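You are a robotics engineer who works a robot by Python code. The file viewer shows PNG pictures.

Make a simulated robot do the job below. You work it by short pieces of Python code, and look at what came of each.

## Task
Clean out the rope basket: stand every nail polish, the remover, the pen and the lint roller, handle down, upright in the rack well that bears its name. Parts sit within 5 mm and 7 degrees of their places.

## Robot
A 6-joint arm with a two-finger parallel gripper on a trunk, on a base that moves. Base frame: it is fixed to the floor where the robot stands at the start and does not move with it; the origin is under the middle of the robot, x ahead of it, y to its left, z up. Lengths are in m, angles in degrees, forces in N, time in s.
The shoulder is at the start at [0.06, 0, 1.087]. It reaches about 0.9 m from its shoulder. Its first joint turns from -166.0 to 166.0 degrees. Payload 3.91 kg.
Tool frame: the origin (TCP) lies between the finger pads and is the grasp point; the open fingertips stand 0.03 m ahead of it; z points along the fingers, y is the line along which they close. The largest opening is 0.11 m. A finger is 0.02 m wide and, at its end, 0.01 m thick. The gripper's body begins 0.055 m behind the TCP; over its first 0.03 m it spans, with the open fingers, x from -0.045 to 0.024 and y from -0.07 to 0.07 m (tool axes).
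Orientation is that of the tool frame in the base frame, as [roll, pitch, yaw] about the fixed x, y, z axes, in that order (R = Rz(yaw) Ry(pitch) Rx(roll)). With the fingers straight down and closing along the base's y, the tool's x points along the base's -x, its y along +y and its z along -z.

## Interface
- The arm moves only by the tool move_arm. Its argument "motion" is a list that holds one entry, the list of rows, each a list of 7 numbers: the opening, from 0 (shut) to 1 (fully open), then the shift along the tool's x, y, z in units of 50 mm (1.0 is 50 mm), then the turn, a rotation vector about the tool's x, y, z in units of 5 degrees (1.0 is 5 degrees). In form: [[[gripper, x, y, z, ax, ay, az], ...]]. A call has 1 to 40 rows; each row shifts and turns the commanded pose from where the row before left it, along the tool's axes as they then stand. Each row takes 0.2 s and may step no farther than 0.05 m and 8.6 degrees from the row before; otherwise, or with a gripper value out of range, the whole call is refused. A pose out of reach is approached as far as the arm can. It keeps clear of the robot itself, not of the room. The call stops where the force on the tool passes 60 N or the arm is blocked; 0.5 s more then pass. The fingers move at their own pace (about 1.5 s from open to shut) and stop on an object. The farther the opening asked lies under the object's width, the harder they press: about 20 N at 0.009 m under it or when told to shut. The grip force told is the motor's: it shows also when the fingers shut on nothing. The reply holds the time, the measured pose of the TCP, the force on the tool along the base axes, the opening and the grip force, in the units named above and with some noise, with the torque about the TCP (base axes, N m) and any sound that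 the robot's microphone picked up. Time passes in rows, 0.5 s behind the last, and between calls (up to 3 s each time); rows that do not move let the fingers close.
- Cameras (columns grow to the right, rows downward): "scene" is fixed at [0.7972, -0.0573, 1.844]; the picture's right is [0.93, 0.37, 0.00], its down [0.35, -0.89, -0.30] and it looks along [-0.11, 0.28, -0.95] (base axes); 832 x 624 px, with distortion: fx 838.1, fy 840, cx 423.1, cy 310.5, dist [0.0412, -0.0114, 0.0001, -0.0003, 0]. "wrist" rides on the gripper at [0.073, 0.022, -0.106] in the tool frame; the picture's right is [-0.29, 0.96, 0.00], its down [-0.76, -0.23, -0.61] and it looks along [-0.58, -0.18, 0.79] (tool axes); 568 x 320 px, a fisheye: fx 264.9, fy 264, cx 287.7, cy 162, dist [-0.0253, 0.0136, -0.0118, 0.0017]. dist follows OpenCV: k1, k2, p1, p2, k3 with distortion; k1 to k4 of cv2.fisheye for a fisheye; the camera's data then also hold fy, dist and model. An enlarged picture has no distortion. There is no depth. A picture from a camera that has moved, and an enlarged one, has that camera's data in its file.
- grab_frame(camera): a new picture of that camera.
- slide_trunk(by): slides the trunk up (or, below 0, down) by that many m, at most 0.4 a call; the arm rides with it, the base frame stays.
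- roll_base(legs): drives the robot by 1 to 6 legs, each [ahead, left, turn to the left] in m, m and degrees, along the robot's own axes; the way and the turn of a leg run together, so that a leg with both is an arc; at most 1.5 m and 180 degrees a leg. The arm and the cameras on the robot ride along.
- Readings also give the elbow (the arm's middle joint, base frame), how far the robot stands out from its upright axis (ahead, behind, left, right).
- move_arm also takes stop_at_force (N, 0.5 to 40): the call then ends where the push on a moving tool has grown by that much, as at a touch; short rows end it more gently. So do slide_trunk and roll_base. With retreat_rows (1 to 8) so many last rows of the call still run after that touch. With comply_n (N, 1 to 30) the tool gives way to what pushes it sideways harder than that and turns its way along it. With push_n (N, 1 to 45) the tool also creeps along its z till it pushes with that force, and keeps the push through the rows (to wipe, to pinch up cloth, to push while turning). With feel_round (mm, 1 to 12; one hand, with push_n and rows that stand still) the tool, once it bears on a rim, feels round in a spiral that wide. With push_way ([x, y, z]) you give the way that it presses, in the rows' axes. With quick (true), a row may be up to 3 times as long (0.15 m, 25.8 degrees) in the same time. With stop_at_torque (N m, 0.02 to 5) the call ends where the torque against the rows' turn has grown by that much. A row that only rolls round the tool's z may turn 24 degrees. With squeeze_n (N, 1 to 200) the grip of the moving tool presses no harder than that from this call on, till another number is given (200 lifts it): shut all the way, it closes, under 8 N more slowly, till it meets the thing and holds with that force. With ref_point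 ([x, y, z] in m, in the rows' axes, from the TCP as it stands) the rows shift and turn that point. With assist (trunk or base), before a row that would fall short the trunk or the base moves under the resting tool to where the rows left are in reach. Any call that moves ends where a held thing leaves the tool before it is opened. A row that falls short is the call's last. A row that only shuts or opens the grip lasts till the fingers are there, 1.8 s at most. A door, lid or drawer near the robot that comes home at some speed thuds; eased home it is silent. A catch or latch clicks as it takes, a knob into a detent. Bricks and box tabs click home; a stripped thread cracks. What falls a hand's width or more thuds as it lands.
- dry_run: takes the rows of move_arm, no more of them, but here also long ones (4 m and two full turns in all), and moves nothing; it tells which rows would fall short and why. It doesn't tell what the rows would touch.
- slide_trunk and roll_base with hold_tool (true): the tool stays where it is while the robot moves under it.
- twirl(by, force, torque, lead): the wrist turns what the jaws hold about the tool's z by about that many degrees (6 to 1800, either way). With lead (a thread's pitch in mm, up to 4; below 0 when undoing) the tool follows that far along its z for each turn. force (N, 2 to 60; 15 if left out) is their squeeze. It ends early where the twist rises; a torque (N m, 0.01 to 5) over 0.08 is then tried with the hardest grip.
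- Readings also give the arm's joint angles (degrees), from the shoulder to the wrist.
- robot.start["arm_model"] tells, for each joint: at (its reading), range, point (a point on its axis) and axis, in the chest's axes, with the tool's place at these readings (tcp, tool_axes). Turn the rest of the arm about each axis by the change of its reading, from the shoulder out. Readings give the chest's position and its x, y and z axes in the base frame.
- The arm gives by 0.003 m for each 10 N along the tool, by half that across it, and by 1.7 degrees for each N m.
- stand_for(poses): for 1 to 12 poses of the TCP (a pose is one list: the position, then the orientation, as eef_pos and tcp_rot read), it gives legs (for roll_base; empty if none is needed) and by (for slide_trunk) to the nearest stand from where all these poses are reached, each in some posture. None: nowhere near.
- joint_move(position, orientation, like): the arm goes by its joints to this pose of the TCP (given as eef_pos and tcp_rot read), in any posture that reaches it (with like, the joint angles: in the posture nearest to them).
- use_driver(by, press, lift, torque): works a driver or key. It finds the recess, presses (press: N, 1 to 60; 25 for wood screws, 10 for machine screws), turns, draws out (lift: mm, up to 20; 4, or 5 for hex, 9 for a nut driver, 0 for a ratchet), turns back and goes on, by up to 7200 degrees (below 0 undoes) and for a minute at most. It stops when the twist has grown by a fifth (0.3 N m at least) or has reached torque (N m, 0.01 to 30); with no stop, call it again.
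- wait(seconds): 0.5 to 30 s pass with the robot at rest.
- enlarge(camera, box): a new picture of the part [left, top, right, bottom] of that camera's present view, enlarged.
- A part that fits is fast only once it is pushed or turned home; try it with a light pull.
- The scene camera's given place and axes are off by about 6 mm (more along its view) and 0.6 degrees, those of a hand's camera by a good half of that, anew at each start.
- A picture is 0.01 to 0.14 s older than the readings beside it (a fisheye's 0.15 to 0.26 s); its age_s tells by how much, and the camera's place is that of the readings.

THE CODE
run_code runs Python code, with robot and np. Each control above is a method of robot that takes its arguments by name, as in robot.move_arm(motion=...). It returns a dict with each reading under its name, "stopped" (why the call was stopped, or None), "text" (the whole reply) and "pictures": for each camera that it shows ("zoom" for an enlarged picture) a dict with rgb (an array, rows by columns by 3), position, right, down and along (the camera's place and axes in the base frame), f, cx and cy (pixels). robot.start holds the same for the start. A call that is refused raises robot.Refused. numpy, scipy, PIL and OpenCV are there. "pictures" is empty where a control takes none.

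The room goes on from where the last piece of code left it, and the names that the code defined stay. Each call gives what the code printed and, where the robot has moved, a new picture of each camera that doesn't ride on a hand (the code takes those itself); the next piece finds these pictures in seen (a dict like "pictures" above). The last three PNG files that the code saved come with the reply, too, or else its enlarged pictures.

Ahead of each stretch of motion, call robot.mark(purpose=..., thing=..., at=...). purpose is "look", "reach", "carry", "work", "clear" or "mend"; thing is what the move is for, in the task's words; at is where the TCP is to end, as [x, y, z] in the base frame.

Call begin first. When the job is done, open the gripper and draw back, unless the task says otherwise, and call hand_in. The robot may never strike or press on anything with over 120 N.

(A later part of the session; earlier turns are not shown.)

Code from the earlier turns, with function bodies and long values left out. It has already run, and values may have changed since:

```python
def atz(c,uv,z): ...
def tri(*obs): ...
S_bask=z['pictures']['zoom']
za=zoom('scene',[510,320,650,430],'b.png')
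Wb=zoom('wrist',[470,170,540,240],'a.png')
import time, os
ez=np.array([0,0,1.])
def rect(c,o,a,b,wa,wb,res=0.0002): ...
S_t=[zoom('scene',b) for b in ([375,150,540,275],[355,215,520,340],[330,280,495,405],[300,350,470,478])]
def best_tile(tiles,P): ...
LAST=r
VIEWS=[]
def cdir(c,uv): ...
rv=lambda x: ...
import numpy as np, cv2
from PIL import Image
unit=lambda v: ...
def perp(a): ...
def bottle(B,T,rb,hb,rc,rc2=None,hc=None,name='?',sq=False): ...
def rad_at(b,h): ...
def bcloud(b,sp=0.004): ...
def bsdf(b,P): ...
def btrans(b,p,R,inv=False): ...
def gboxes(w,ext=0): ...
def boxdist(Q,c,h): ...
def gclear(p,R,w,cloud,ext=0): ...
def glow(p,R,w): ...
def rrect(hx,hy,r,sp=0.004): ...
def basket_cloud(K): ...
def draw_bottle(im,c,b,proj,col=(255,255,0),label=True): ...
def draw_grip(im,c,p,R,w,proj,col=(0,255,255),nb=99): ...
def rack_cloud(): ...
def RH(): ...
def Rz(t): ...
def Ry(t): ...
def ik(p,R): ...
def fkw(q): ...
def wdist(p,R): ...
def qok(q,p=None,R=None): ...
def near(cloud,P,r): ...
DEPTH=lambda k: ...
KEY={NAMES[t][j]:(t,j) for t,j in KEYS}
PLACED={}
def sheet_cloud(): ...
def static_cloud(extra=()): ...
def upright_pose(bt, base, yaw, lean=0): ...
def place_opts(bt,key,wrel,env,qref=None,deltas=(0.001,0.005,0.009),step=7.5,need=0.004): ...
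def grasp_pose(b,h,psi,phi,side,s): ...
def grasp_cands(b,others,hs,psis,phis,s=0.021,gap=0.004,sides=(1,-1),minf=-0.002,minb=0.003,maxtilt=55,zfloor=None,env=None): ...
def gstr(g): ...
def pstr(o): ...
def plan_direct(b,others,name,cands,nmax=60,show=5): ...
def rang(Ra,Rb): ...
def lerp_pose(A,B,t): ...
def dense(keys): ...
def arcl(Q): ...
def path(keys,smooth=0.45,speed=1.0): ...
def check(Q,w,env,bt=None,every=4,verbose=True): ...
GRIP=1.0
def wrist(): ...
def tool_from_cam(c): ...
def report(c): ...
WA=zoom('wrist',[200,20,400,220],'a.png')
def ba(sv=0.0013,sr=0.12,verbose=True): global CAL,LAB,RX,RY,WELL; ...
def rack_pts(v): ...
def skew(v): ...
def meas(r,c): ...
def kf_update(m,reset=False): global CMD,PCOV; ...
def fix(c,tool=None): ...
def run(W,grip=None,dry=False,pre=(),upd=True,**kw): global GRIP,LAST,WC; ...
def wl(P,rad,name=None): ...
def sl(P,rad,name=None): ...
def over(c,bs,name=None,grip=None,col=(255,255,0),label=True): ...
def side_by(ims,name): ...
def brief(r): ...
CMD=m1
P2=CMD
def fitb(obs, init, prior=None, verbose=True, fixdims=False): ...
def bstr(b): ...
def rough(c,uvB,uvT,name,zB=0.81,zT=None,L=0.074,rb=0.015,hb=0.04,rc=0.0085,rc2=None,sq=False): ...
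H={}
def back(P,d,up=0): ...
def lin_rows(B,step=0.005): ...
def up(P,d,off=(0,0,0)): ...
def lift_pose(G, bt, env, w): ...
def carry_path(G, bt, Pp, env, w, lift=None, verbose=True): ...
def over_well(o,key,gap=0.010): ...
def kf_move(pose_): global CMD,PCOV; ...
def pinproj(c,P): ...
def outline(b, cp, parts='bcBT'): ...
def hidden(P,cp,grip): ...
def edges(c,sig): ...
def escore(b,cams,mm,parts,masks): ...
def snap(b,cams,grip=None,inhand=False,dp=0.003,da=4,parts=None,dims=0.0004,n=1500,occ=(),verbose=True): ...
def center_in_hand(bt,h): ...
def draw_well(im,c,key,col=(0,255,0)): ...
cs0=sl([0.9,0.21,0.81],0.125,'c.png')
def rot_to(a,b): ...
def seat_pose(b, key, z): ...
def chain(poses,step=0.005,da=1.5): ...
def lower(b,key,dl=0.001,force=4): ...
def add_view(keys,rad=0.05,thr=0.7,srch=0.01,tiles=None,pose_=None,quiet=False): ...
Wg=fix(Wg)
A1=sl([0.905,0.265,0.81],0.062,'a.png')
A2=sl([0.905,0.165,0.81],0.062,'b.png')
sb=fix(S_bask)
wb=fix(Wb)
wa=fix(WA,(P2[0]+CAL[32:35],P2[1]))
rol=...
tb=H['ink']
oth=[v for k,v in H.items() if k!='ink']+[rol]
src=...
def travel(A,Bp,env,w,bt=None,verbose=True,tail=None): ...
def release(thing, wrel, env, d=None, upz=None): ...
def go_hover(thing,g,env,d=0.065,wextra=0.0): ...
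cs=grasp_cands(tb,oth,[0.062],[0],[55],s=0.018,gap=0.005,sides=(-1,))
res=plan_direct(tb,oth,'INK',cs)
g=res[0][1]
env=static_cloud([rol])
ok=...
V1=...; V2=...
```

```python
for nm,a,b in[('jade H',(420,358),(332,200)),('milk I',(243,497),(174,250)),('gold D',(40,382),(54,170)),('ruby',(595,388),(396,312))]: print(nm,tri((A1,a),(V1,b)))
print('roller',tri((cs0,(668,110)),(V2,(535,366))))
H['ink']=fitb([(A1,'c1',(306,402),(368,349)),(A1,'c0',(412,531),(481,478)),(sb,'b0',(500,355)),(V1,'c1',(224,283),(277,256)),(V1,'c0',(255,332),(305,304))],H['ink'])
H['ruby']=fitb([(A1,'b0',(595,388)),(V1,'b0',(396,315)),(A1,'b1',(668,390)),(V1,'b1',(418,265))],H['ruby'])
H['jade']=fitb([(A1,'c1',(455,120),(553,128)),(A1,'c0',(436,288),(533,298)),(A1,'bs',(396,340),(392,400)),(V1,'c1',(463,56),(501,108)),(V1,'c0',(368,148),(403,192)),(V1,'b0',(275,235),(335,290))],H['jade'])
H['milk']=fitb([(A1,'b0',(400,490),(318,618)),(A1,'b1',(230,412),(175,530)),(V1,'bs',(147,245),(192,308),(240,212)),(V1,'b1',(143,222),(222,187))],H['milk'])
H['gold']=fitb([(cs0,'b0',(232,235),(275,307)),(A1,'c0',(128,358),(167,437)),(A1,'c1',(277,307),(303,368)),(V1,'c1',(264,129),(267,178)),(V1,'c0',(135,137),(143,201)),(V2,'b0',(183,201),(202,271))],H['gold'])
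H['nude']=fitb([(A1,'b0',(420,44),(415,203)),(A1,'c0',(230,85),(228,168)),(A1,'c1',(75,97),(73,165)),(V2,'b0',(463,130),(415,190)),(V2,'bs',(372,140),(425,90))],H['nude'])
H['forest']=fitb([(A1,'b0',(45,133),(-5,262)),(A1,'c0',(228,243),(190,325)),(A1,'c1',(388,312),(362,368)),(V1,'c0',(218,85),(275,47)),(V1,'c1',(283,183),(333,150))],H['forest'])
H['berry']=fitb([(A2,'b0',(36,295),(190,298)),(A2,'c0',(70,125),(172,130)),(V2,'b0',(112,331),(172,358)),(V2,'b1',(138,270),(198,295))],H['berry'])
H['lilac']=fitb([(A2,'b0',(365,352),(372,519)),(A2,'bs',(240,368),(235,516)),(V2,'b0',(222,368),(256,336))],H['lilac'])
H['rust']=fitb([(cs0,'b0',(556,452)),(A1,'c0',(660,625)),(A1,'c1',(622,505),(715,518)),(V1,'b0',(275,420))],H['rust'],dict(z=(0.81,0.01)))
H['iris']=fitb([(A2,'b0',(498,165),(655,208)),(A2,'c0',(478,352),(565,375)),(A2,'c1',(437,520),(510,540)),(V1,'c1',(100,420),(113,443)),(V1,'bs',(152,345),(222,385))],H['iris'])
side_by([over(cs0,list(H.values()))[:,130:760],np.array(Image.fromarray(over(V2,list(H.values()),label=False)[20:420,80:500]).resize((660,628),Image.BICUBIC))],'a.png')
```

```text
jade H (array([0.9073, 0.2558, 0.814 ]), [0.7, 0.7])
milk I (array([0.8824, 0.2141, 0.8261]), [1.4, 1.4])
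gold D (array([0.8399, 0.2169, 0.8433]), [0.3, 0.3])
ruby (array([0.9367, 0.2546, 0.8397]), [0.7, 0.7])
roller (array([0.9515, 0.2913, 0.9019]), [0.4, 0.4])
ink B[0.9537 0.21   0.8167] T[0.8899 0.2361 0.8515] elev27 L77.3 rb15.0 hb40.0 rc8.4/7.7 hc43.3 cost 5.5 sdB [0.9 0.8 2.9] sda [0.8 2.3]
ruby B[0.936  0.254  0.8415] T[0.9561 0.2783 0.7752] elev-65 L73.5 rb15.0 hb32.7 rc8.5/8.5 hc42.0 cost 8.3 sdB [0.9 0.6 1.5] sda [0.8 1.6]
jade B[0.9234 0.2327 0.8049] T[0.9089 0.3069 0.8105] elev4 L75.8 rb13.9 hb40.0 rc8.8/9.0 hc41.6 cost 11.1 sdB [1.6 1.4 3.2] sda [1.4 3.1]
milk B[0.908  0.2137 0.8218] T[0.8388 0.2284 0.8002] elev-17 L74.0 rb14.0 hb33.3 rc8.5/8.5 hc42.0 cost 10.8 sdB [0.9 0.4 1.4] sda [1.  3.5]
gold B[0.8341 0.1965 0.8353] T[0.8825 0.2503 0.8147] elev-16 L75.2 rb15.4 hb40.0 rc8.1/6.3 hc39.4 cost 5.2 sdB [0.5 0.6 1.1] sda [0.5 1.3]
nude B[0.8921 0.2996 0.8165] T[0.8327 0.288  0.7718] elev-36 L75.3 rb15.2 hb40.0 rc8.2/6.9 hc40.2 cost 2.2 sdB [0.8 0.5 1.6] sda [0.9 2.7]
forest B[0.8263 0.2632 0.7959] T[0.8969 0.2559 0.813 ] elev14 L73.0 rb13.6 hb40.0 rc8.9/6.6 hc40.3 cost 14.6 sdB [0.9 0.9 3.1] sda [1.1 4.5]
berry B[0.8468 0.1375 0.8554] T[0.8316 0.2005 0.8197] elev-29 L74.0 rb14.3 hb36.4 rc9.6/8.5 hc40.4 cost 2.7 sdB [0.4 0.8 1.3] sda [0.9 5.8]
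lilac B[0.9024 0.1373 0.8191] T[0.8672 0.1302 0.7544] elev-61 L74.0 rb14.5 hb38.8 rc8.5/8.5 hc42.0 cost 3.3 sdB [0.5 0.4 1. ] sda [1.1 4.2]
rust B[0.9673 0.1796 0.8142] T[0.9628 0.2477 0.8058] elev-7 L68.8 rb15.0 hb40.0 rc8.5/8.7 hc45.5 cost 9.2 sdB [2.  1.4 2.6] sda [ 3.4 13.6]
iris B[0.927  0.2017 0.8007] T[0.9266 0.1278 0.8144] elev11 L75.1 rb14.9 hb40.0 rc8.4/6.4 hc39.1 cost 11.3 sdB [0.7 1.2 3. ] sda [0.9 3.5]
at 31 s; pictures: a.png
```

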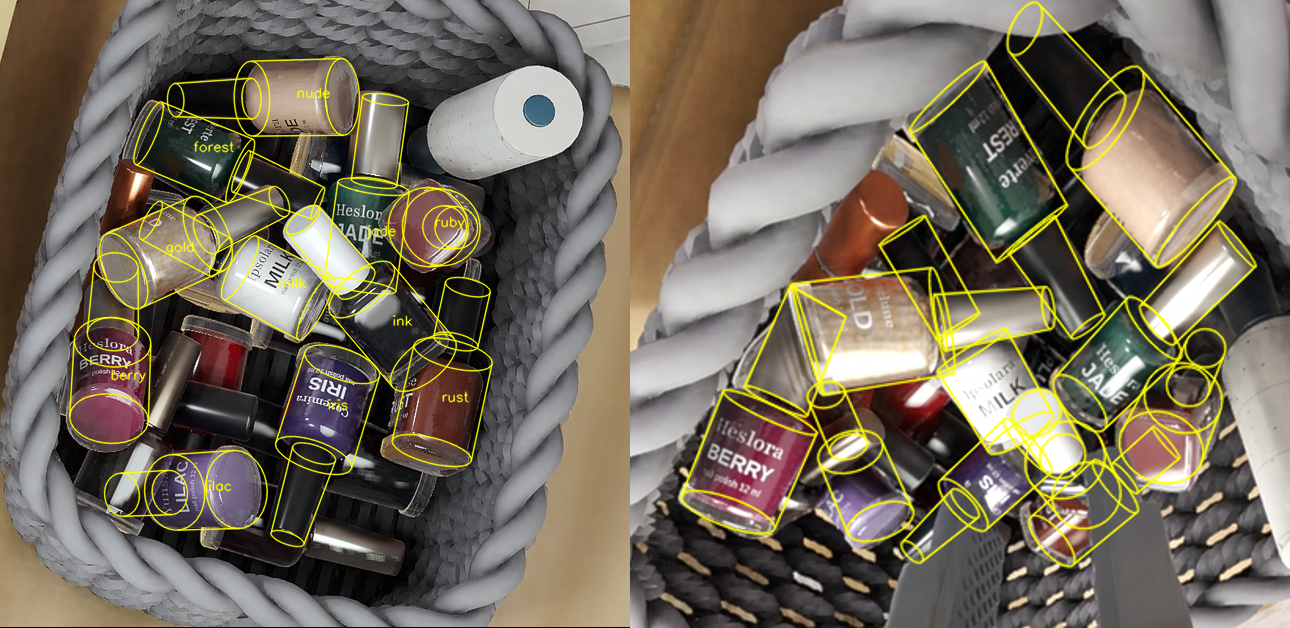

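```python
src=r'''
def cur_angles(b,R=None):
    R=CMD[1] if R is None else R;z=R[:,2];n,m=perp(b['a']);phi=np.degrees(np.arccos(-z@b['a']));psi=np.degrees(np.arctan2(z@n,z@m))
    return psi,phi,(1 if R[:,0]@b['a']<0 else -1)
def local_cands(b,oth,hs,dpsi=(-6,-3,0,3,6),dphi=(-4,0,4),**kw):
    psi,phi,side=cur_angles(b)
    cs=grasp_cands(b,oth,hs,[psi+d for d in dpsi],[phi+d for d in dphi],sides=(side,),**kw)
    for g in cs: g['sc']-=rang(g['R'],CMD[1])*0.1
    return sorted(cs,key=lambda g:-g['sc'])
def go_in(thing,g,force=8,close=True,pre=0.035):
    G=(g['p'],g['R']);robot.mark(purpose='reach',thing=thing,at=g['p'].tolist())
    d=(G[0]-CMD[0])@G[1][:,2]
    ok=run(chain([back(G,min(pre,d*0.7)),G],0.005,2.0),g['w']/0.11,stop_at_force=force)
    if ok and close: run([CMD],0.0,upd=False)
    return ok
'''
open('mot6.py','w').write(src); exec(src)
tb=H['ink'];oth=[v for k,v in H.items() if k!='ink']+[rol]
cs=local_cands(tb,oth,[0.062,0.065],s=0.018,gap=0.005);res=plan_direct(tb,oth,'INK',cs,show=3);g=res[0][1]
ok=go_in('nail polish with the white cap',g)
V=wl(CMD[0]+CMD[1][:,2]*0.03,0.07);Image.fromarray(over(V,[tb],label=False)).save('a.png')
```

```text
22.0 h65 psi-6 phi46 side-1 tilt18 w26 fs15.0 fo2.4 db15.0 q[-9, 63, 62, -18, 44, 40] sc10.8 || yaw150 dl1 df15.0 db13.0 wd0.60 q[4, 69, 53, 19, 101, 22] sc12.5
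21.7 h65 psi-3 phi46 side-1 tilt17 w26 fs15.0 fo1.9 db15.0 q[-8, 63, 63, -16, 42, 39] sc10.5 || yaw150 dl1 df15.0 db13.0 wd0.60 q[4, 69, 53, 19, 101, 22] sc12.5
21.7 h65 psi-6 phi50 side-1 tilt14 w26 fs15.0 fo2.0 db15.0 q[-8, 65, 58, -14, 49, 36] sc10.5 || yaw-130 dl1 df15.0 db15.0 wd0.59 q[-17, 69, 54, -25, 100, -28] sc12.5
t 34.4 stop: None | p [0.8971, 0.2368, 0.8636] F [0.1, 0.3, -0.8] w 0.026 gf 0.1 q [-9, 63, 62, -19, 44, 40] cz 1.0865
    dev mm [1.4 1.2 0.5] deg [-0.37 -0.07 -0.16]
t 35.2 stop: None | p [0.8974, 0.2372, 0.8638] F [0.3, 0.8, 0.1] w 0.017 gf 20.4 q [-9, 63, 62, -19, 44, 40] cz 1.0865
    mean force: [0.23, 0.3, 0.37]
    dev mm [0.8 0.9 0.4] deg [-0.22  0.01 -0.02]
at 35 s; pictures: scene, a.png
```

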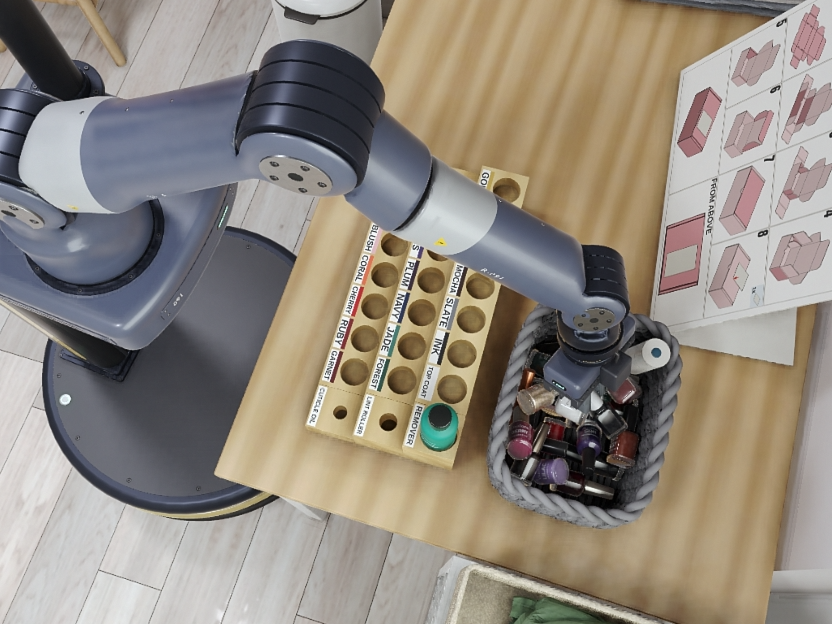

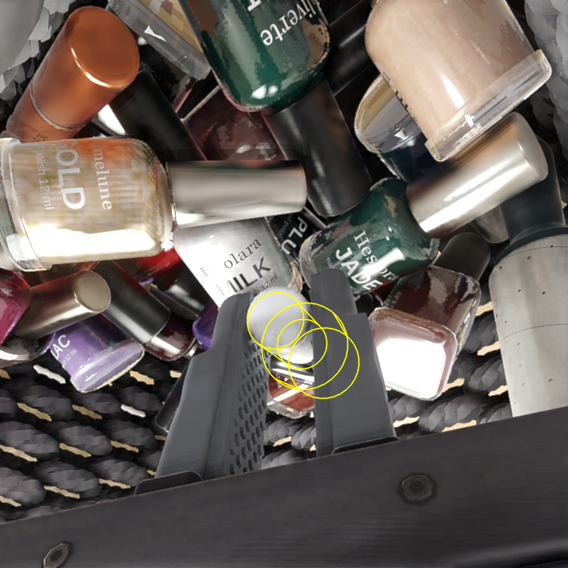

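```python
src=r'''
def carry(thing,bt,name,yaws=None,gap=0.012,wrel=None,heap=(),w=None,need=0.004,deltas=(0.001,0.005,0.009),show=3):
    global O_
    key=KEY[name];env=static_cloud(EXTRA);w=LAST['width']+0.001 if w is None else w
    os_=place_opts(bt,key,w+0.007 if wrel is None else wrel,env,qref=ik(*CMD),need=need,deltas=deltas)
    if yaws is not None: os_=[o for o in os_ if yaws[0]<=o['yaw']<=yaws[1]]
    for o in os_[:show]: print(pstr(o))
    if not os_: print('no placing');return False
    O_=o=os_[0];Pp=over_well(o,key,gap)
    W,Q=carry_path(CMD,bt,Pp,env,w)
    if not run(W,dry=True): return False
    robot.mark(purpose='carry',thing=thing,at=o['p'].tolist())
    return run(W+[W[-1]])
def check_hand(bt,name,png='a.png',fit=True,**kw):
    global CS,CW
    key=KEY[name];b=btrans(bt,*CMD);w=LAST['width']+0.001;M=b['B']+b['a']*b['L']*0.45
    CS=sl(M,0.055);CW=wl(M,0.06)
    if fit: b=snap(b,[CS,CW],CMD+(w,),inhand=True,**kw)
    print('foot off well',np.round((b['B']-WELL[key])*1e3,1),'lean %.1f'%np.degrees(np.arccos(b['a'][2])))
    side_by([draw_well(over(CS,[b],grip=CMD+(w,),label=False),CS,key)[:,100:732],draw_well(over(CW,[b],label=False),CW,key)],png)
    return b
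'''
open('mot7.py','w').write(src); exec(src)
EXTRA=[rol]
bt=center_in_hand(btrans(tb,*CMD,inv=True),g['h'])
ok=carry('nail polish with the white cap',bt,'INK',yaws=(-115,-60))
if ok:
    b=check_hand(bt,'INK'); sl(b['B']+b['a']*0.03,0.03,'b.png')
```

```text
yaw-112 dl1 df15.0 db15.0 wd0.55 q[-20, 63, 66, -32, 87, -35] sc11.0
yaw-105 dl1 df15.0 db15.0 wd0.54 q[-22, 61, 70, -36, 82, -38] sc10.9
yaw-98 dl1 df15.0 db15.0 wd0.52 q[-23, 59, 75, -40, 77, -40] sc10.9
rows 17 clear finger 15.0@0.00 body 15.0@0.00 held 12.0@1.00 arm 121.7@0.00 badq 0
dry 17 every row is in reach
t 39.0 stop: None | p [0.7473, 0.236, 0.9324] F [-0.7, 0.1, 0.1] w 0.017 gf 20.0 q [-20, 60, 66, -32, 89, -37] cz 1.0865
    dev mm [ 0.6 -0.9  0. ] deg [-0.19  0.02  0.03]
ink B[0.7422 0.2213 0.8587] T[0.7429 0.2235 0.9368] elev88 L78.1 rb15.1 hb40.0 rc8.1/7.9 hc43.1 score/pt 2.01 shift [ 3.5 -0.1 -0. ] turn [ 0.1 -1.5]
foot off well [ 0.1 -2.7 15.5] lean 1.7
at 39 s; pictures: scene, a.png, b.png
```

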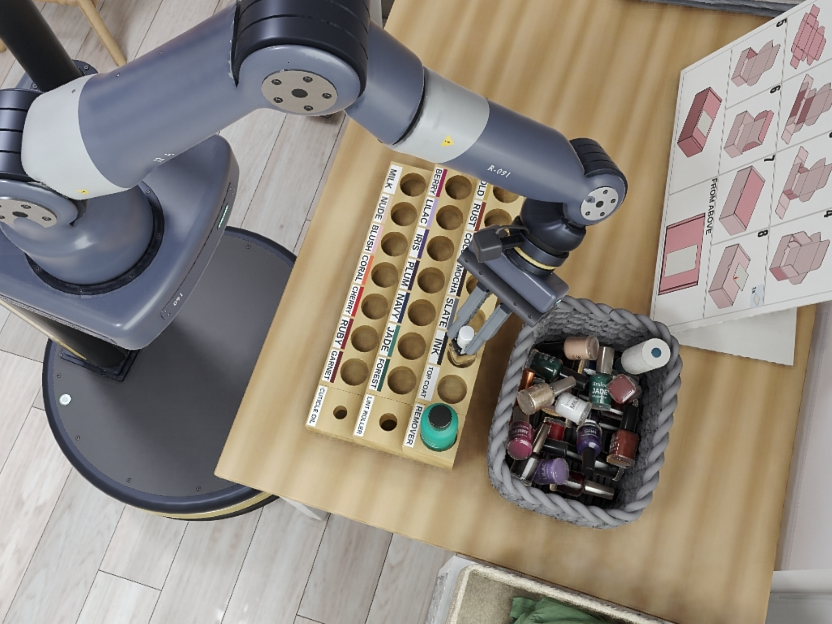

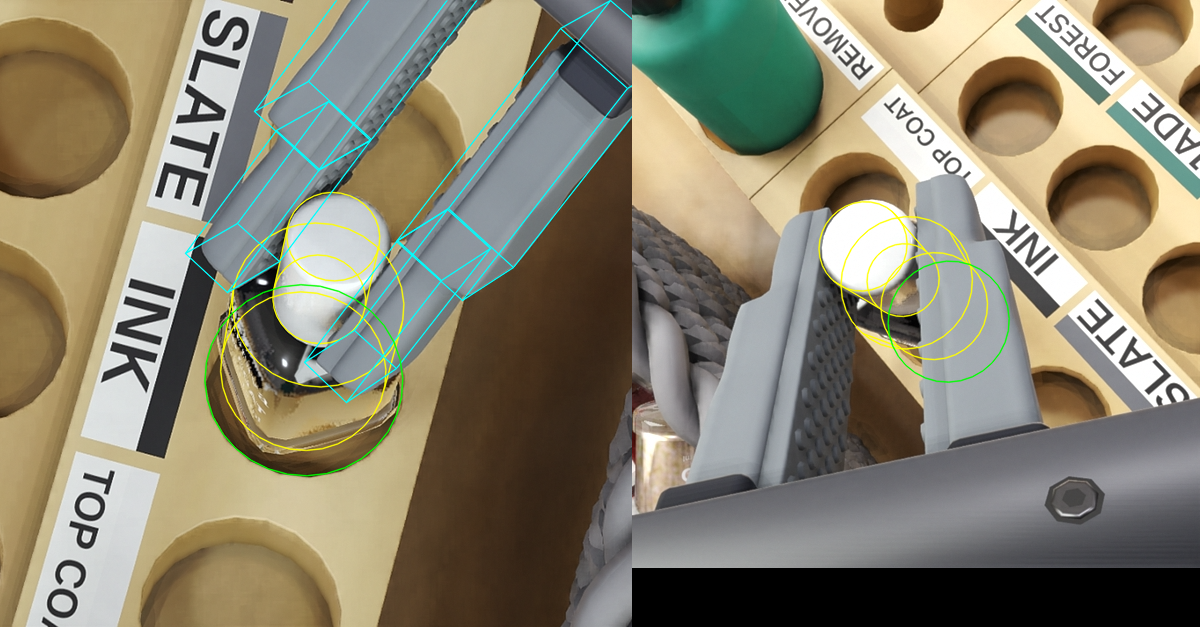

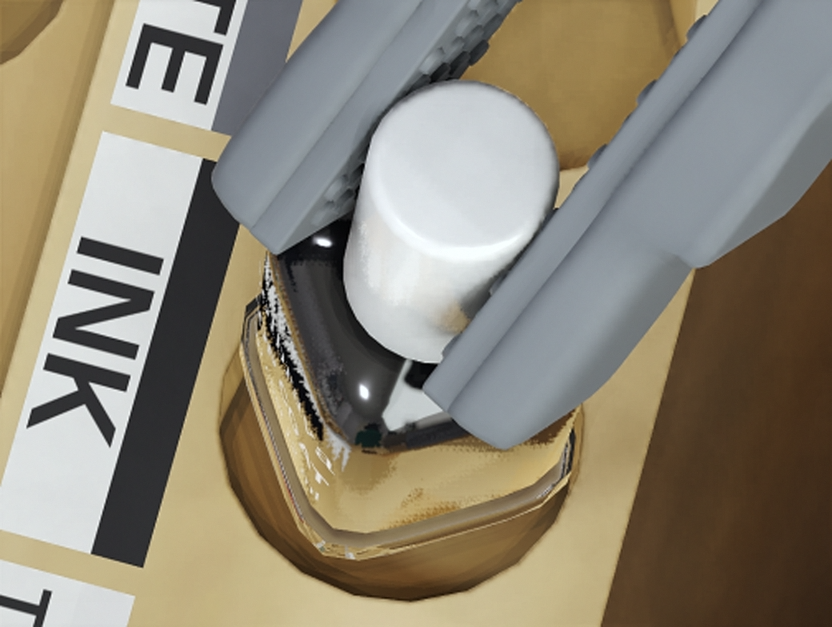

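```python
Z=sl(b['B']+b['a']*0.03,0.025)
Zb=sl(b['B']+b['a']*0.03,0.03)
zb_=b['B'][2]
c1=atz(Zb,(243,335),zb_);c2=atz(Zb,(325,556),zb_);c3=atz(Zb,(572,478),zb_)
print(c1,c2,c3,np.linalg.norm(c1-c2),np.linalg.norm(c3-c2))
u=unit(c2-c1);mid=(c1+c2)/2+ez*0.02;nrm=np.cross(u,ez)
ims=[rect(Z,mid-nrm*0.001,u,-ez,0.018,0.022,0.0001)]
ims.append(cv2.normalize(cv2.cvtColor(np.ascontiguousarray(ims[0][...,2]),cv2.COLOR_GRAY2RGB),None,0,255,cv2.NORM_MINMAX))
side_by(ims,'a.png')
print('bottle in heap',np.median(A2['rgb'][130:190,690:750].reshape(-1,3),0))
for nm in['INK','MOCHA','SLATE','PLUM','NAVY','COCOA','GARNET','RUBY','CHERRY']:
    k=KEY[nm];c=best_tile([fix(c) for c in S_t],LAB[k])[0];print(nm,np.median(rect(c,LAB[k]+RX*0.0058,RY,RX,0.015,0.001).reshape(-1,3),0))
tl=add_view([(2,6),(2,7),(1,6),(1,5),(2,4)],rad=0.04)
sl([0.9,0.21,0.81],0.125,'c.png');
```

```text
[0.7253 0.2225 0.8587] [0.741  0.2043 0.8587] [0.7609 0.2208 0.8587] 0.02396209284866129 0.02578436674603905
bottle in heap [39. 39. 42.]
INK [46. 46. 48.]
MOCHA [58. 46. 45.]
SLATE [112. 115. 123.]
PLUM [59. 48. 62.]
NAVY [48. 56. 84.]
COCOA [69. 50. 45.]
GARNET [106.  54.  59.]
RUBY [124.  50.  56.]
CHERRY [181.  49.  55.]
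[('JADE', 0.96, [0.4, -2.4]), ('FOREST', 0.96, [0.2, -1.5]), ('SLATE', 0.82, [-0.6, -3.2]), ('TOPCOAT', 0.77, [-0.8, -1.5]), ('REMOVER', 0.76, [-0.9, -0.5])]
at 39 s; pictures: a.png, c.png
```

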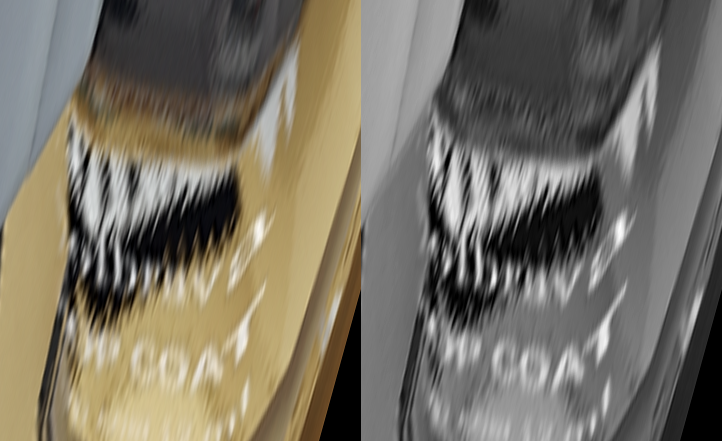

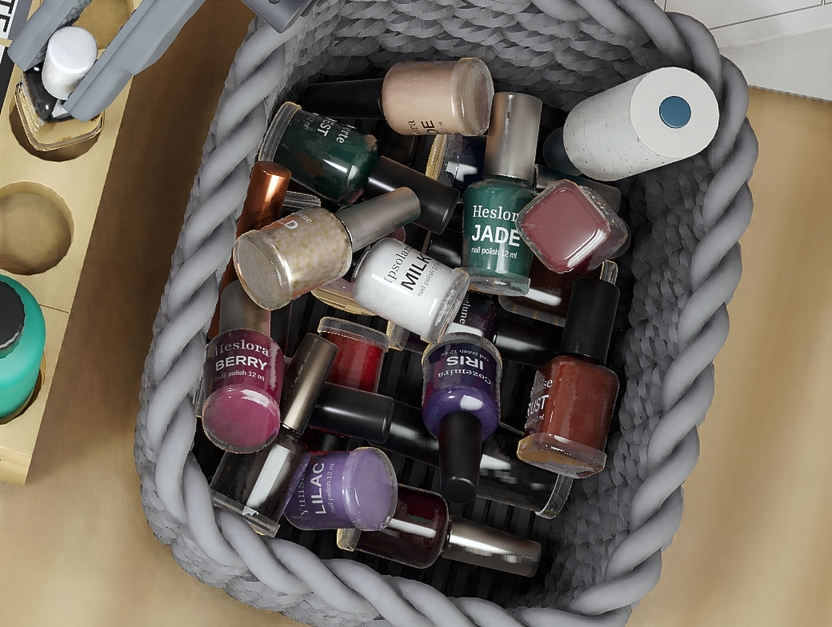

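```python
key=KEY['TOPCOAT'];b['name']='TOPCOAT';b['B']=b['B']+np.array([0.0005,0.0002,0]);bt=btrans(b,*CMD,inv=True)
Pp=seat_pose(b,key,0.008);W,Q=path([CMD,Pp+('l',)],speed=0.5);check(Q,0.018,static_cloud(EXTRA),bt)
print(gclear(*seat_pose(b,key,-0.018),0.026,static_cloud(EXTRA)))
robot.mark(purpose='carry',thing='TOP COAT nail polish',at=seat_pose(b,key,-0.018)[0].tolist())
run(W+[W[-1]])
b=check_hand(bt,'TOPCOAT',dp=0.001,da=1.5);Zb=sl(b['B']+b['a']*0.025,0.03);Image.fromarray(draw_well(Zb['rgb'].copy(),Zb,key)).save('b.png')
tl=add_view([(2,7),(1,6),(1,7),(1,5)],rad=0.04)
```

```text
clear finger 13.2@0.95 body 15.0@0.00 held 8.0@0.95 arm 129.5@0.95 badq 0
(0.012841310352087021, 0.015)
t 40.4 stop: None | p [0.7488, 0.1922, 0.925] F [0.4, 0.1, -0.8] w 0.017 gf 19.9 q [-15, 58, 70, -34, 84, -39] cz 1.0865
    dev mm [-1.8  1.  -0.3] deg [-0.02  0.21 -0.04]
TOPCOAT B[0.7453 0.1783 0.8514] T[0.7453 0.1787 0.9295] elev90 L78.1 rb15.2 hb40.0 rc8.0/8.0 hc42.3 score/pt 2.06 shift [0.3 0.5 0.4] turn [ 0.2 -0.3]
foot off well [-1.6 -0.   8.2] lean 0.3
[('JADE', 0.96, [-2.5, -1.3]), ('FOREST', 0.96, [-2.3, -1.4]), ('ROLLER', 0.95, [-2.1, -1.3]), ('REMOVER', 0.8, [-2.0, -1.4])]
at 40 s; pictures: scene, a.png, b.png
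```

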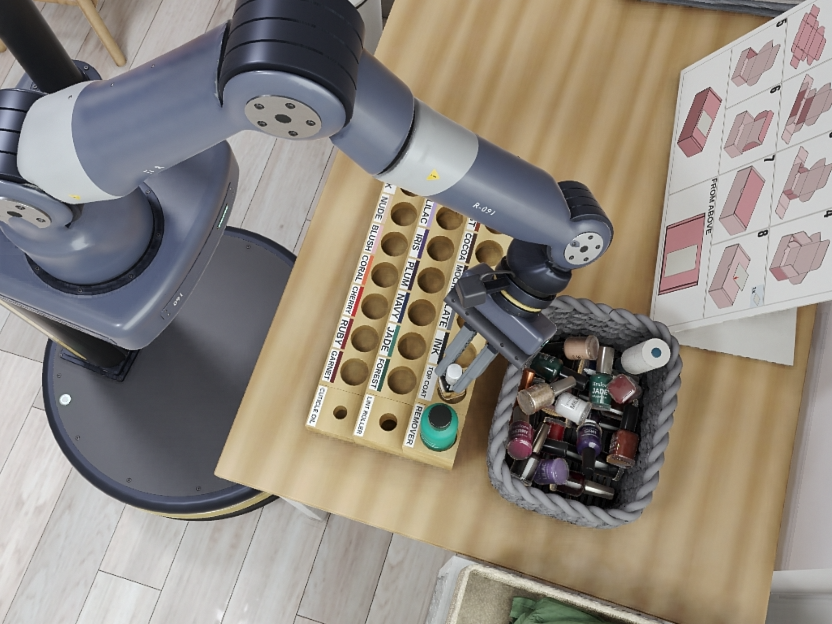

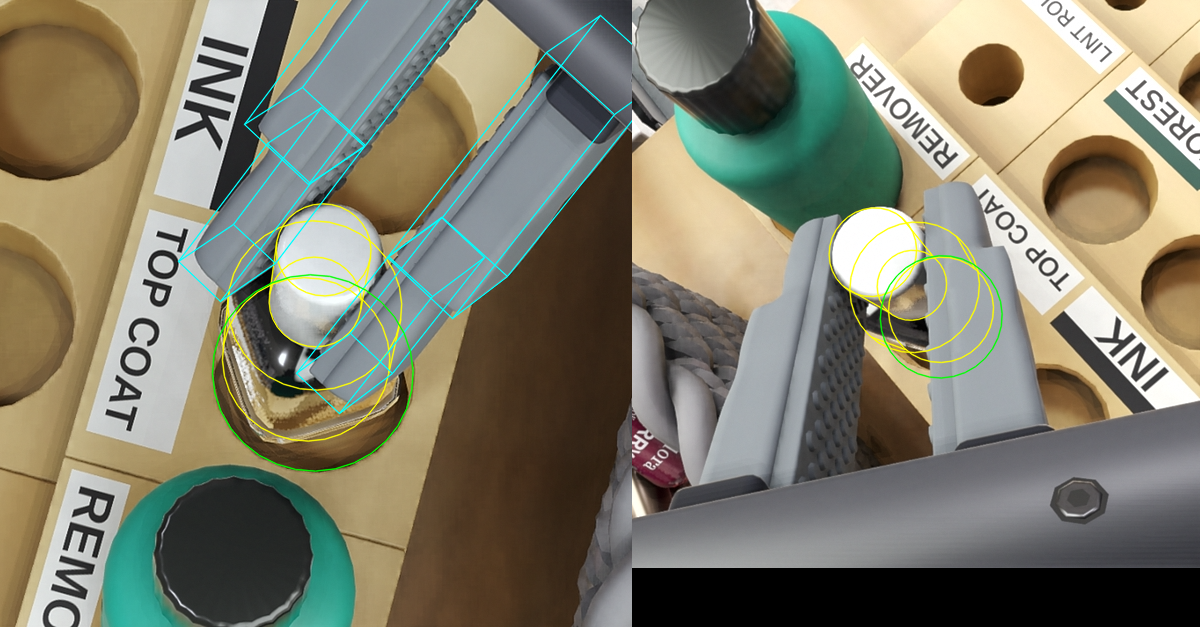

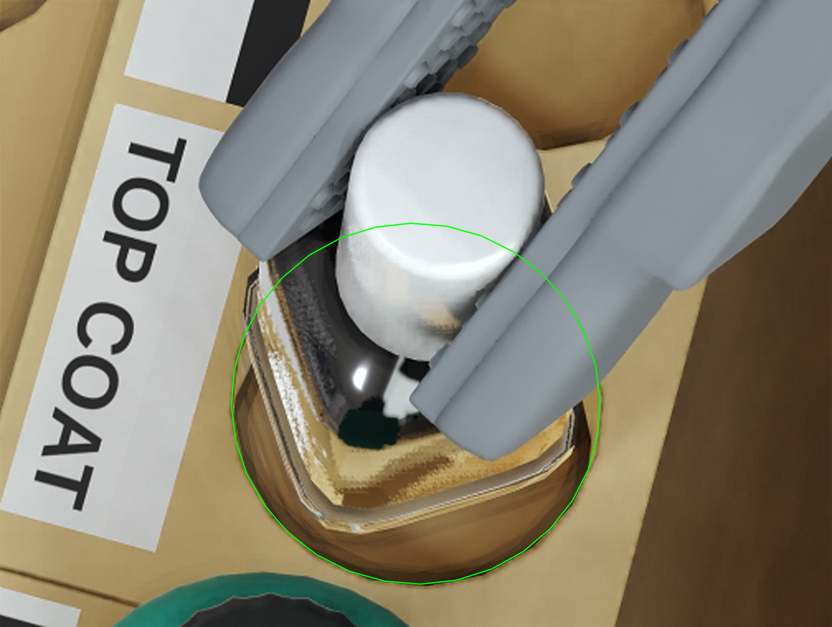

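```python
s=ba(0.0012,0.12);Zb=fix(Zb)
cc=atz(Zb,[(246,303),(345,531),(576,442)],b['B'][2]+0.001);ctr=(cc[0]+cc[2])/2;print(cc,np.linalg.norm(cc[0]-cc[2]),(ctr-WELL[key])*1e3)
top=atz(Zb,(446,183),b['B'][2]+b['L']);print('top',(top-WELL[key])*1e3)
b['B'][:2]=(ctr[:2]+top[:2])/2;b['a']=ez.copy();bt=btrans(b,*CMD,inv=True)
RM_=np.diag([0.0012**2]*3+[np.radians(0.13)**2]*3)
ok=lower(b,key,dl=0.001,force=3)
b=btrans(bt,*CMD);print((b['B']-WELL[key])*1e3)
Zb=sl(b['B']+b['a']*0.035,0.035,'b.png')
```

```text
cost 20.473386672486168 399 
scene [ 0.6893 -4.0929  9.9995] [ 0.7218  0.1509 -0.0539] 
wrist [ 3.0609 -3.0694  4.0352] [ 0.2086  0.3875 -0.1028] sd [0.3262 0.3315 0.7244] 
rack [0.6187 0.1637 0.7921 0.1045 0.0459 0.0639 0.0259 0.0548] sd [0.6991 0.701  1.0971 1.678 ]
 view 1 [-0.2801 -0.8731  0.3769] [ 0.006  -0.0017 -0.0479]
 view 2 [ 0.3507 -1.0807 -0.5438] [0.0314 0.0268 0.0417]
 view 3 [-0.549  -1.6159  4.7635] [ 0.0291 -0.0304  0.025 ]
 view 4 [-1.3037 -1.2698 -1.313 ] [-0.0553  0.0244  0.0063]
 view 5 [-0.0154  1.2841  3.0553] [0.0085 0.0363 0.0108]
 view 6 [ 0.84   -0.2449 -0.6337] [-0.0253 -0.0447 -0.025 ]
fing [0.68, 0.61, 0.33, 0.21, 0.5, 0.75]
[[0.7271 0.1782 0.8524]
 [0.7444 0.1605 0.8524]
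 [0.7622 0.1771 0.8524]] 0.03510171588996362 [-1.1838  0.6681  8.438 ]
top [-0.5343  0.4148 85.4925]
t 42.2 stop: None | p [0.7512, 0.191, 0.9007] F [0.7, 0.3, -1.4] w 0.017 gf 19.9 q [-15, 61, 69, -34, 82, -38] cz 1.0865
    dev mm [0.1 0.2 0.5] deg [-0.06  0.11 -0.07]
[  0.   0. -18.]
at 42 s; pictures: scene, b.png
```

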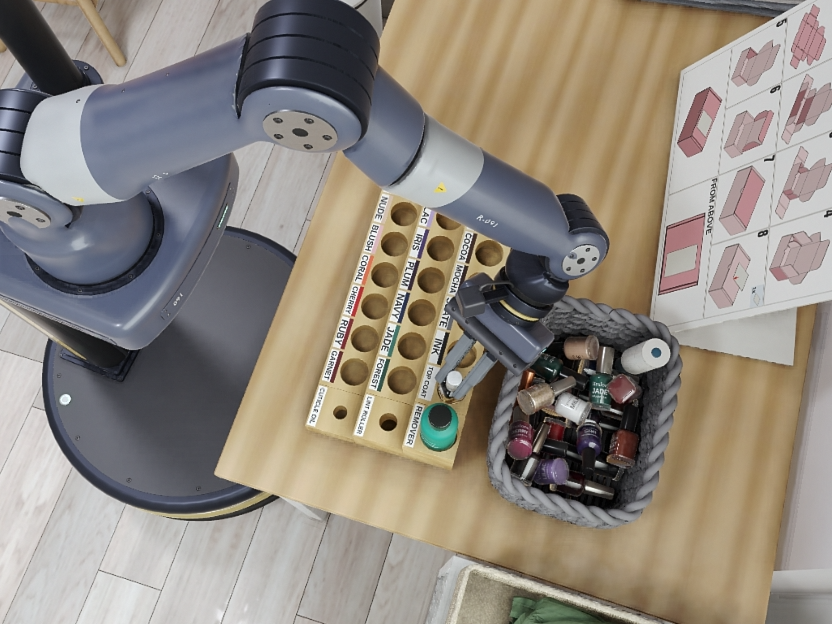

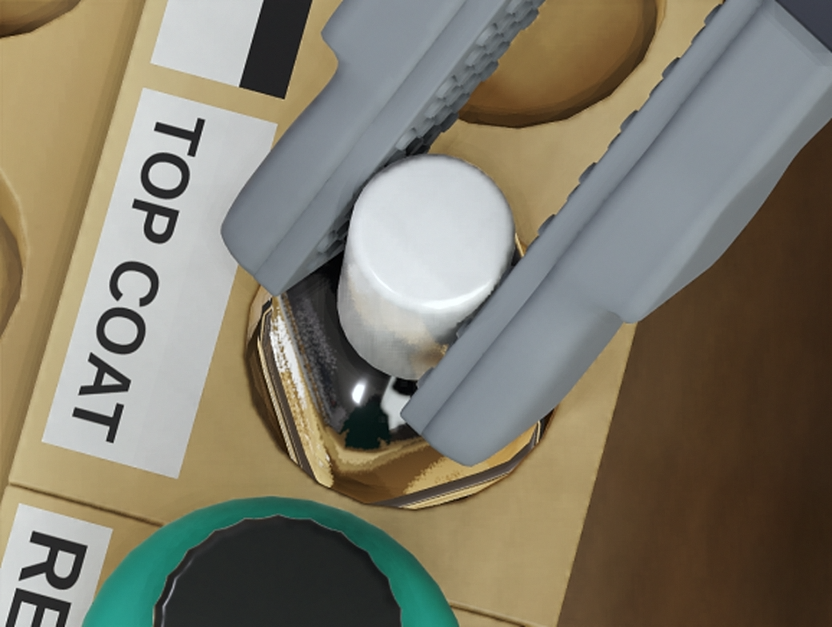

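```python
def placed(name,b):
    k=KEY[name];c=dict(b);c['B']=WELL[k]-ez*DEPTH(k);c['a']=ez.copy();c['name']=name
    if c['sq']: c['rb']=0.0165
    PLACED[name]=c
placed('TOPCOAT',b);H.pop('ink')
A1=sl([0.905,0.265,0.81],0.062,'a.png');A2=sl([0.905,0.165,0.81],0.062,'b.png')
V=fix(V);Image.fromarray(over(V,list(H.values()))).resize((852,852)).save('c.png')
```

```text
at 42 s; pictures: a.png, b.png, c.png
```

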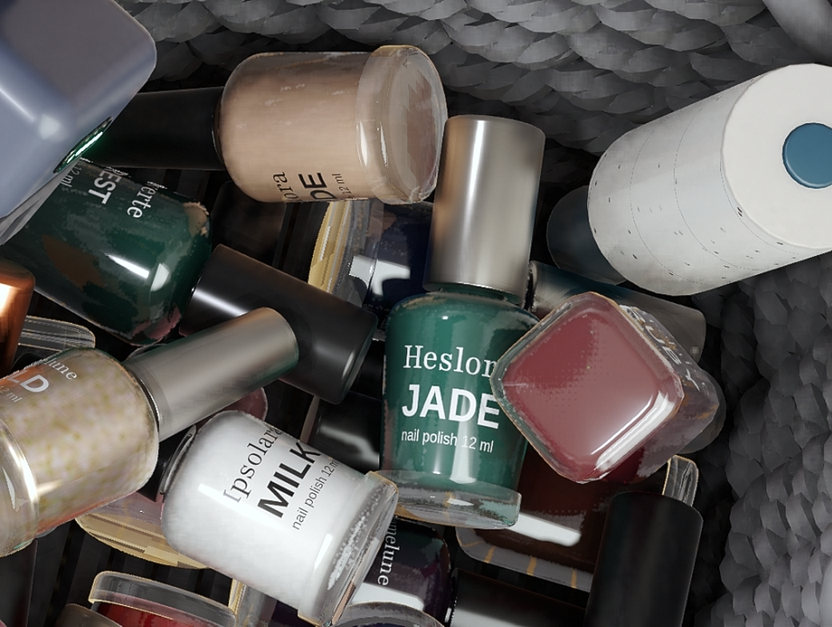

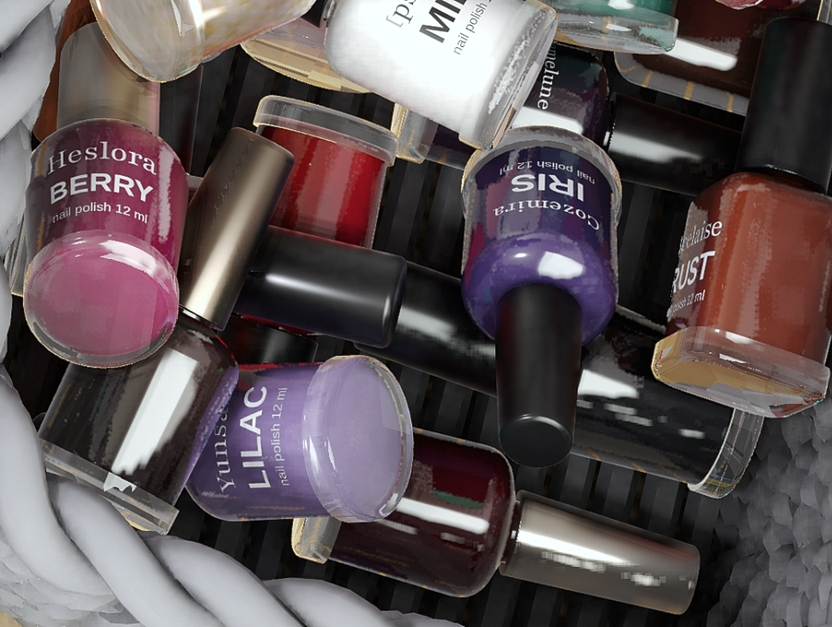

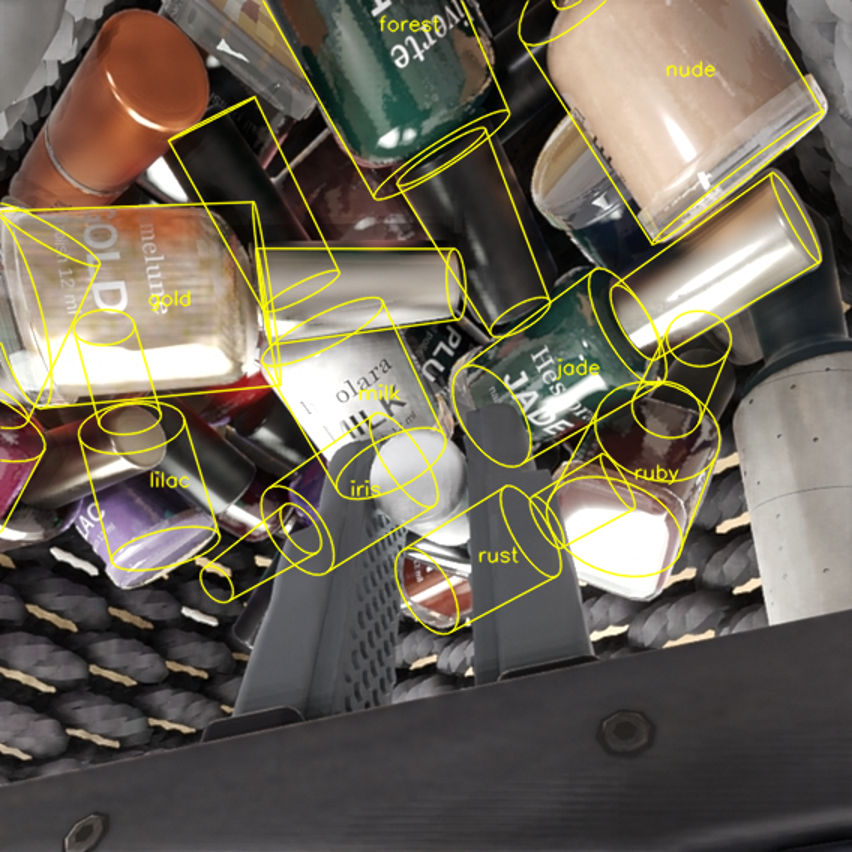

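```python
H['iris']=fitb([(A2,'b0',(462,178),(621,182)),(A2,'c0',(497,315),(582,316)),(A2,'c1',(499,440),(573,441))],bottle([0.92,0.195,0.785],[0.93,0.14,0.83],0.015,0.04,0.0084,0.0068,hc=0.04,name='iris'),dict(z=(0.795,0.004),L=0.001))
V1=fix(V1);V2=fix(V2);cs0=fix(cs0);wb=fix(Wb)
r0=bottle([0.925,0.30,0.77],[0.9515,0.2913,0.9019],0.0095,0.058,0.0172,hc=0.06,name='ROLLER')
rol=fitb([(cs0,'c1',(668,110)),(V2,'c1',(495,368),(565,351)),(V2,'c0',(456,258),(508,228)),(wb,'c1',(319,363)),(A1,'cs',(620,142),(720,84),(705,293),(800,268)),(V1,'bs',(440,135),(522,130)),(A1,'bs',(575,190),(600,283)),(A1,'b0',(595,236))],r0,dict(L=.02,hc=.02,rc=.003,rc2=.003,rb=.003))
rol['hb']=rol['hc']-0.001;EXTRA=[rol]
side_by([over(A1,[rol])[:,400:],over(V2,[rol]),over(A2,[H['iris']])[:,400:700]],'a.png')
def survey(names=None,phis=(30,40,50,60,70,80,90,100),show=2,minf=-0.002):
    out={}
    for nm in names or H:
        tb=H[nm];oth=[v for k,v in H.items() if k!=nm]+EXTRA
        cs=grasp_cands(tb,oth,tb['L']-np.array([0.010,0.016,0.022]),range(-50,51,10),phis,s=0.02,gap=0.004,minf=minf)
        print(nm,len(cs));out[nm]=plan_direct(tb,oth,nm.upper(),cs,show=show) if cs else []
    return out
t=time.time();SV=survey();print(time.time()-t)
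```

```text
iris B[0.9227 0.2049 0.7834] T[0.9319 0.1474 0.8254] elev36 L71.8 rb15.5 hb40.0 rc8.0/6.8 hc38.6 cost 0.2 sdB [0.7 1.3 4.1] sda [0.7 1.6]
ROLLER B[0.9297 0.3    0.7667] T[0.9524 0.2903 0.8979] elev79 L133.5 rb10.0 hb58.0 rc15.2/17.6 hc58.0 cost 41.5 sdB [1.4 1.1 2. ] sda [0.5 0.9]
gold 0
berry 0
lilac 0
iris 40
18.6 h56 psi-10 phi50 side-1 tilt9 w24 fs15.0 fo-0.3 db15.0 q[4, 73, 45, 8, 56, -114] sc8.7 || yaw-40 dl1 df6.0 db15.0 wd0.37 q[-49, 54, 104, -74, 53, -27] sc12.5
18.6 h62 psi-20 phi80 side-1 tilt32 w23 fs15.0 fo-0.2 db8.3 q[-5, 68, 63, -43, 34, -69] sc7.7 || yaw-50 dl1 df7.2 db14.1 wd0.41 q[-55, 72, 90, -73, 85, -18] sc12.5
rust 0
ruby 0
jade 0
milk 0
nude 0
forest 0
1.974588394165039
at 42 s; pictures: a.png
```

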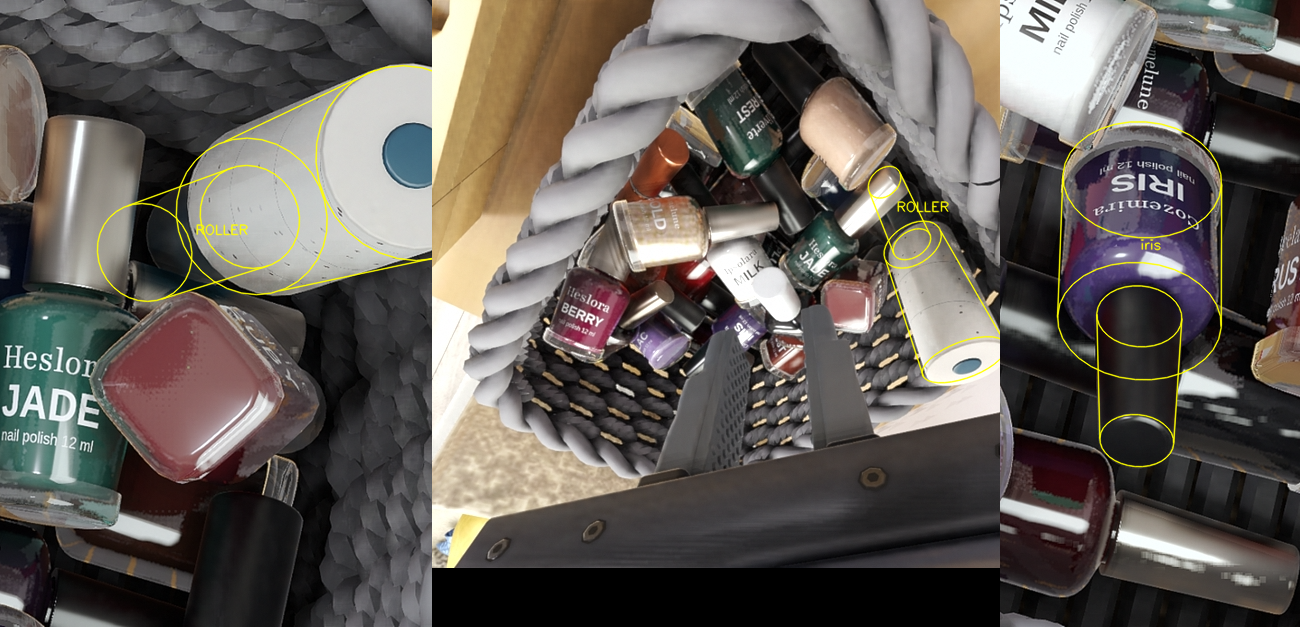

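```python
tb=H['iris'];oth=[v for k,v in H.items() if k!='iris']+EXTRA
for sd_ in(1,-1):
    cs=grasp_cands(tb,oth,[0.056,0.059,0.062],range(-30,31,5),range(40,76,5),s=0.02,gap=0.004,sides=(sd_,));res=plan_direct(tb,oth,'IRIS',cs,show=3)
    if sd_==1: res1=res
```

```text
19.0 h56 psi-5 phi50 side1 tilt6 w24 fs15.0 fo0.3 db11.1 q[4, 75, 40, 6, 62, 71] sc9.5 || yaw-40 dl1 df6.1 db15.0 wd0.37 q[-49, 54, 104, -74, 53, 153] sc12.5
18.9 h56 psi-5 phi55 side1 tilt4 w24 fs15.0 fo0.3 db13.5 q[2, 74, 42, 0, 60, 76] sc9.5 || yaw-40 dl1 df5.8 db15.0 wd0.37 q[-50, 57, 104, -77, 57, 157] sc12.3
18.4 h56 psi-5 phi60 side1 tilt7 w24 fs15.0 fo0.3 db14.3 q[0, 74, 44, -6, 58, 80] sc9.4 || yaw-40 dl1 df5.5 db15.0 wd0.37 q[-52, 59, 103, -78, 62, 160] sc12.0
19.5 h56 psi-5 phi50 side-1 tilt6 w24 fs15.0 fo0.3 db11.1 q[4, 75, 40, 6, 62, -109] sc9.5 || yaw-40 dl1 df6.1 db15.0 wd0.37 q[-49, 54, 104, -74, 53, -27] sc12.5
19.5 h56 psi-5 phi60 side-1 tilt7 w24 fs15.0 fo0.3 db14.3 q[0, 74, 44, -6, 58, -100] sc9.4 || yaw-30 dl1 df7.9 db15.0 wd0.34 q[-52, 58, 109, -91, 59, -15] sc12.5
19.4 h56 psi-5 phi55 side-1 tilt4 w24 fs15.0 fo0.3 db13.5 q[2, 74, 42, 0, 60, -104] sc9.5 || yaw-40 dl1 df5.8 db15.0 wd0.37 q[-50, 57, 104, -77, 57, -23] sc12.3
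at 42 s; pictures: none, as the robot has not moved
```

```python
g=res1[0][1]
ok=release('TOP COAT nail polish',0.027,static_cloud(EXTRA))
if ok: ok=go_hover('IRIS nail polish',g,static_cloud(list(H.values())+EXTRA))
def hover_views(tb,rad=0.06):
    global V1,V2
    V1=wl(tb['B']+tb['a']*0.04,rad);V2=wl([0.9,0.21,0.81],0.13)
    side_by([over(V1,[tb],label=False),V2['rgb']],'a.png')
if ok: hover_views(tb)
```

```text
draw back (0.02, 0.03) [ 5.3  5.3  5.9 10.5 15. ]
t 43.8 stop: None | p [0.7574, 0.2049, 0.9428] F [0.5, -0.2, 0.3] w 0.0273 gf 0.1 q [-16, 58, 67, -33, 87, -40] cz 1.0865
    dev mm [ 0.7  0.5 -1.3] deg [ 0.14 -0.26 -0.05]
rows 21 clear finger 14.4@0.07 body 15.0@0.00 held 15.0@0.00 arm 148.4@0.00 badq 0
dry 21 every row is in reach
t 48.4 stop: None | p [0.924, 0.1527, 0.9008] F [-0.3, 0.1, 0.3] w 0.0237 gf 0.0 q [4, 68, 42, 5, 67, 71] cz 1.0865
    dev mm [-0.3 -1.3 -0. ] deg [-0.26 -0.25 -0.06]
at 48 s; pictures: scene, a.png
```

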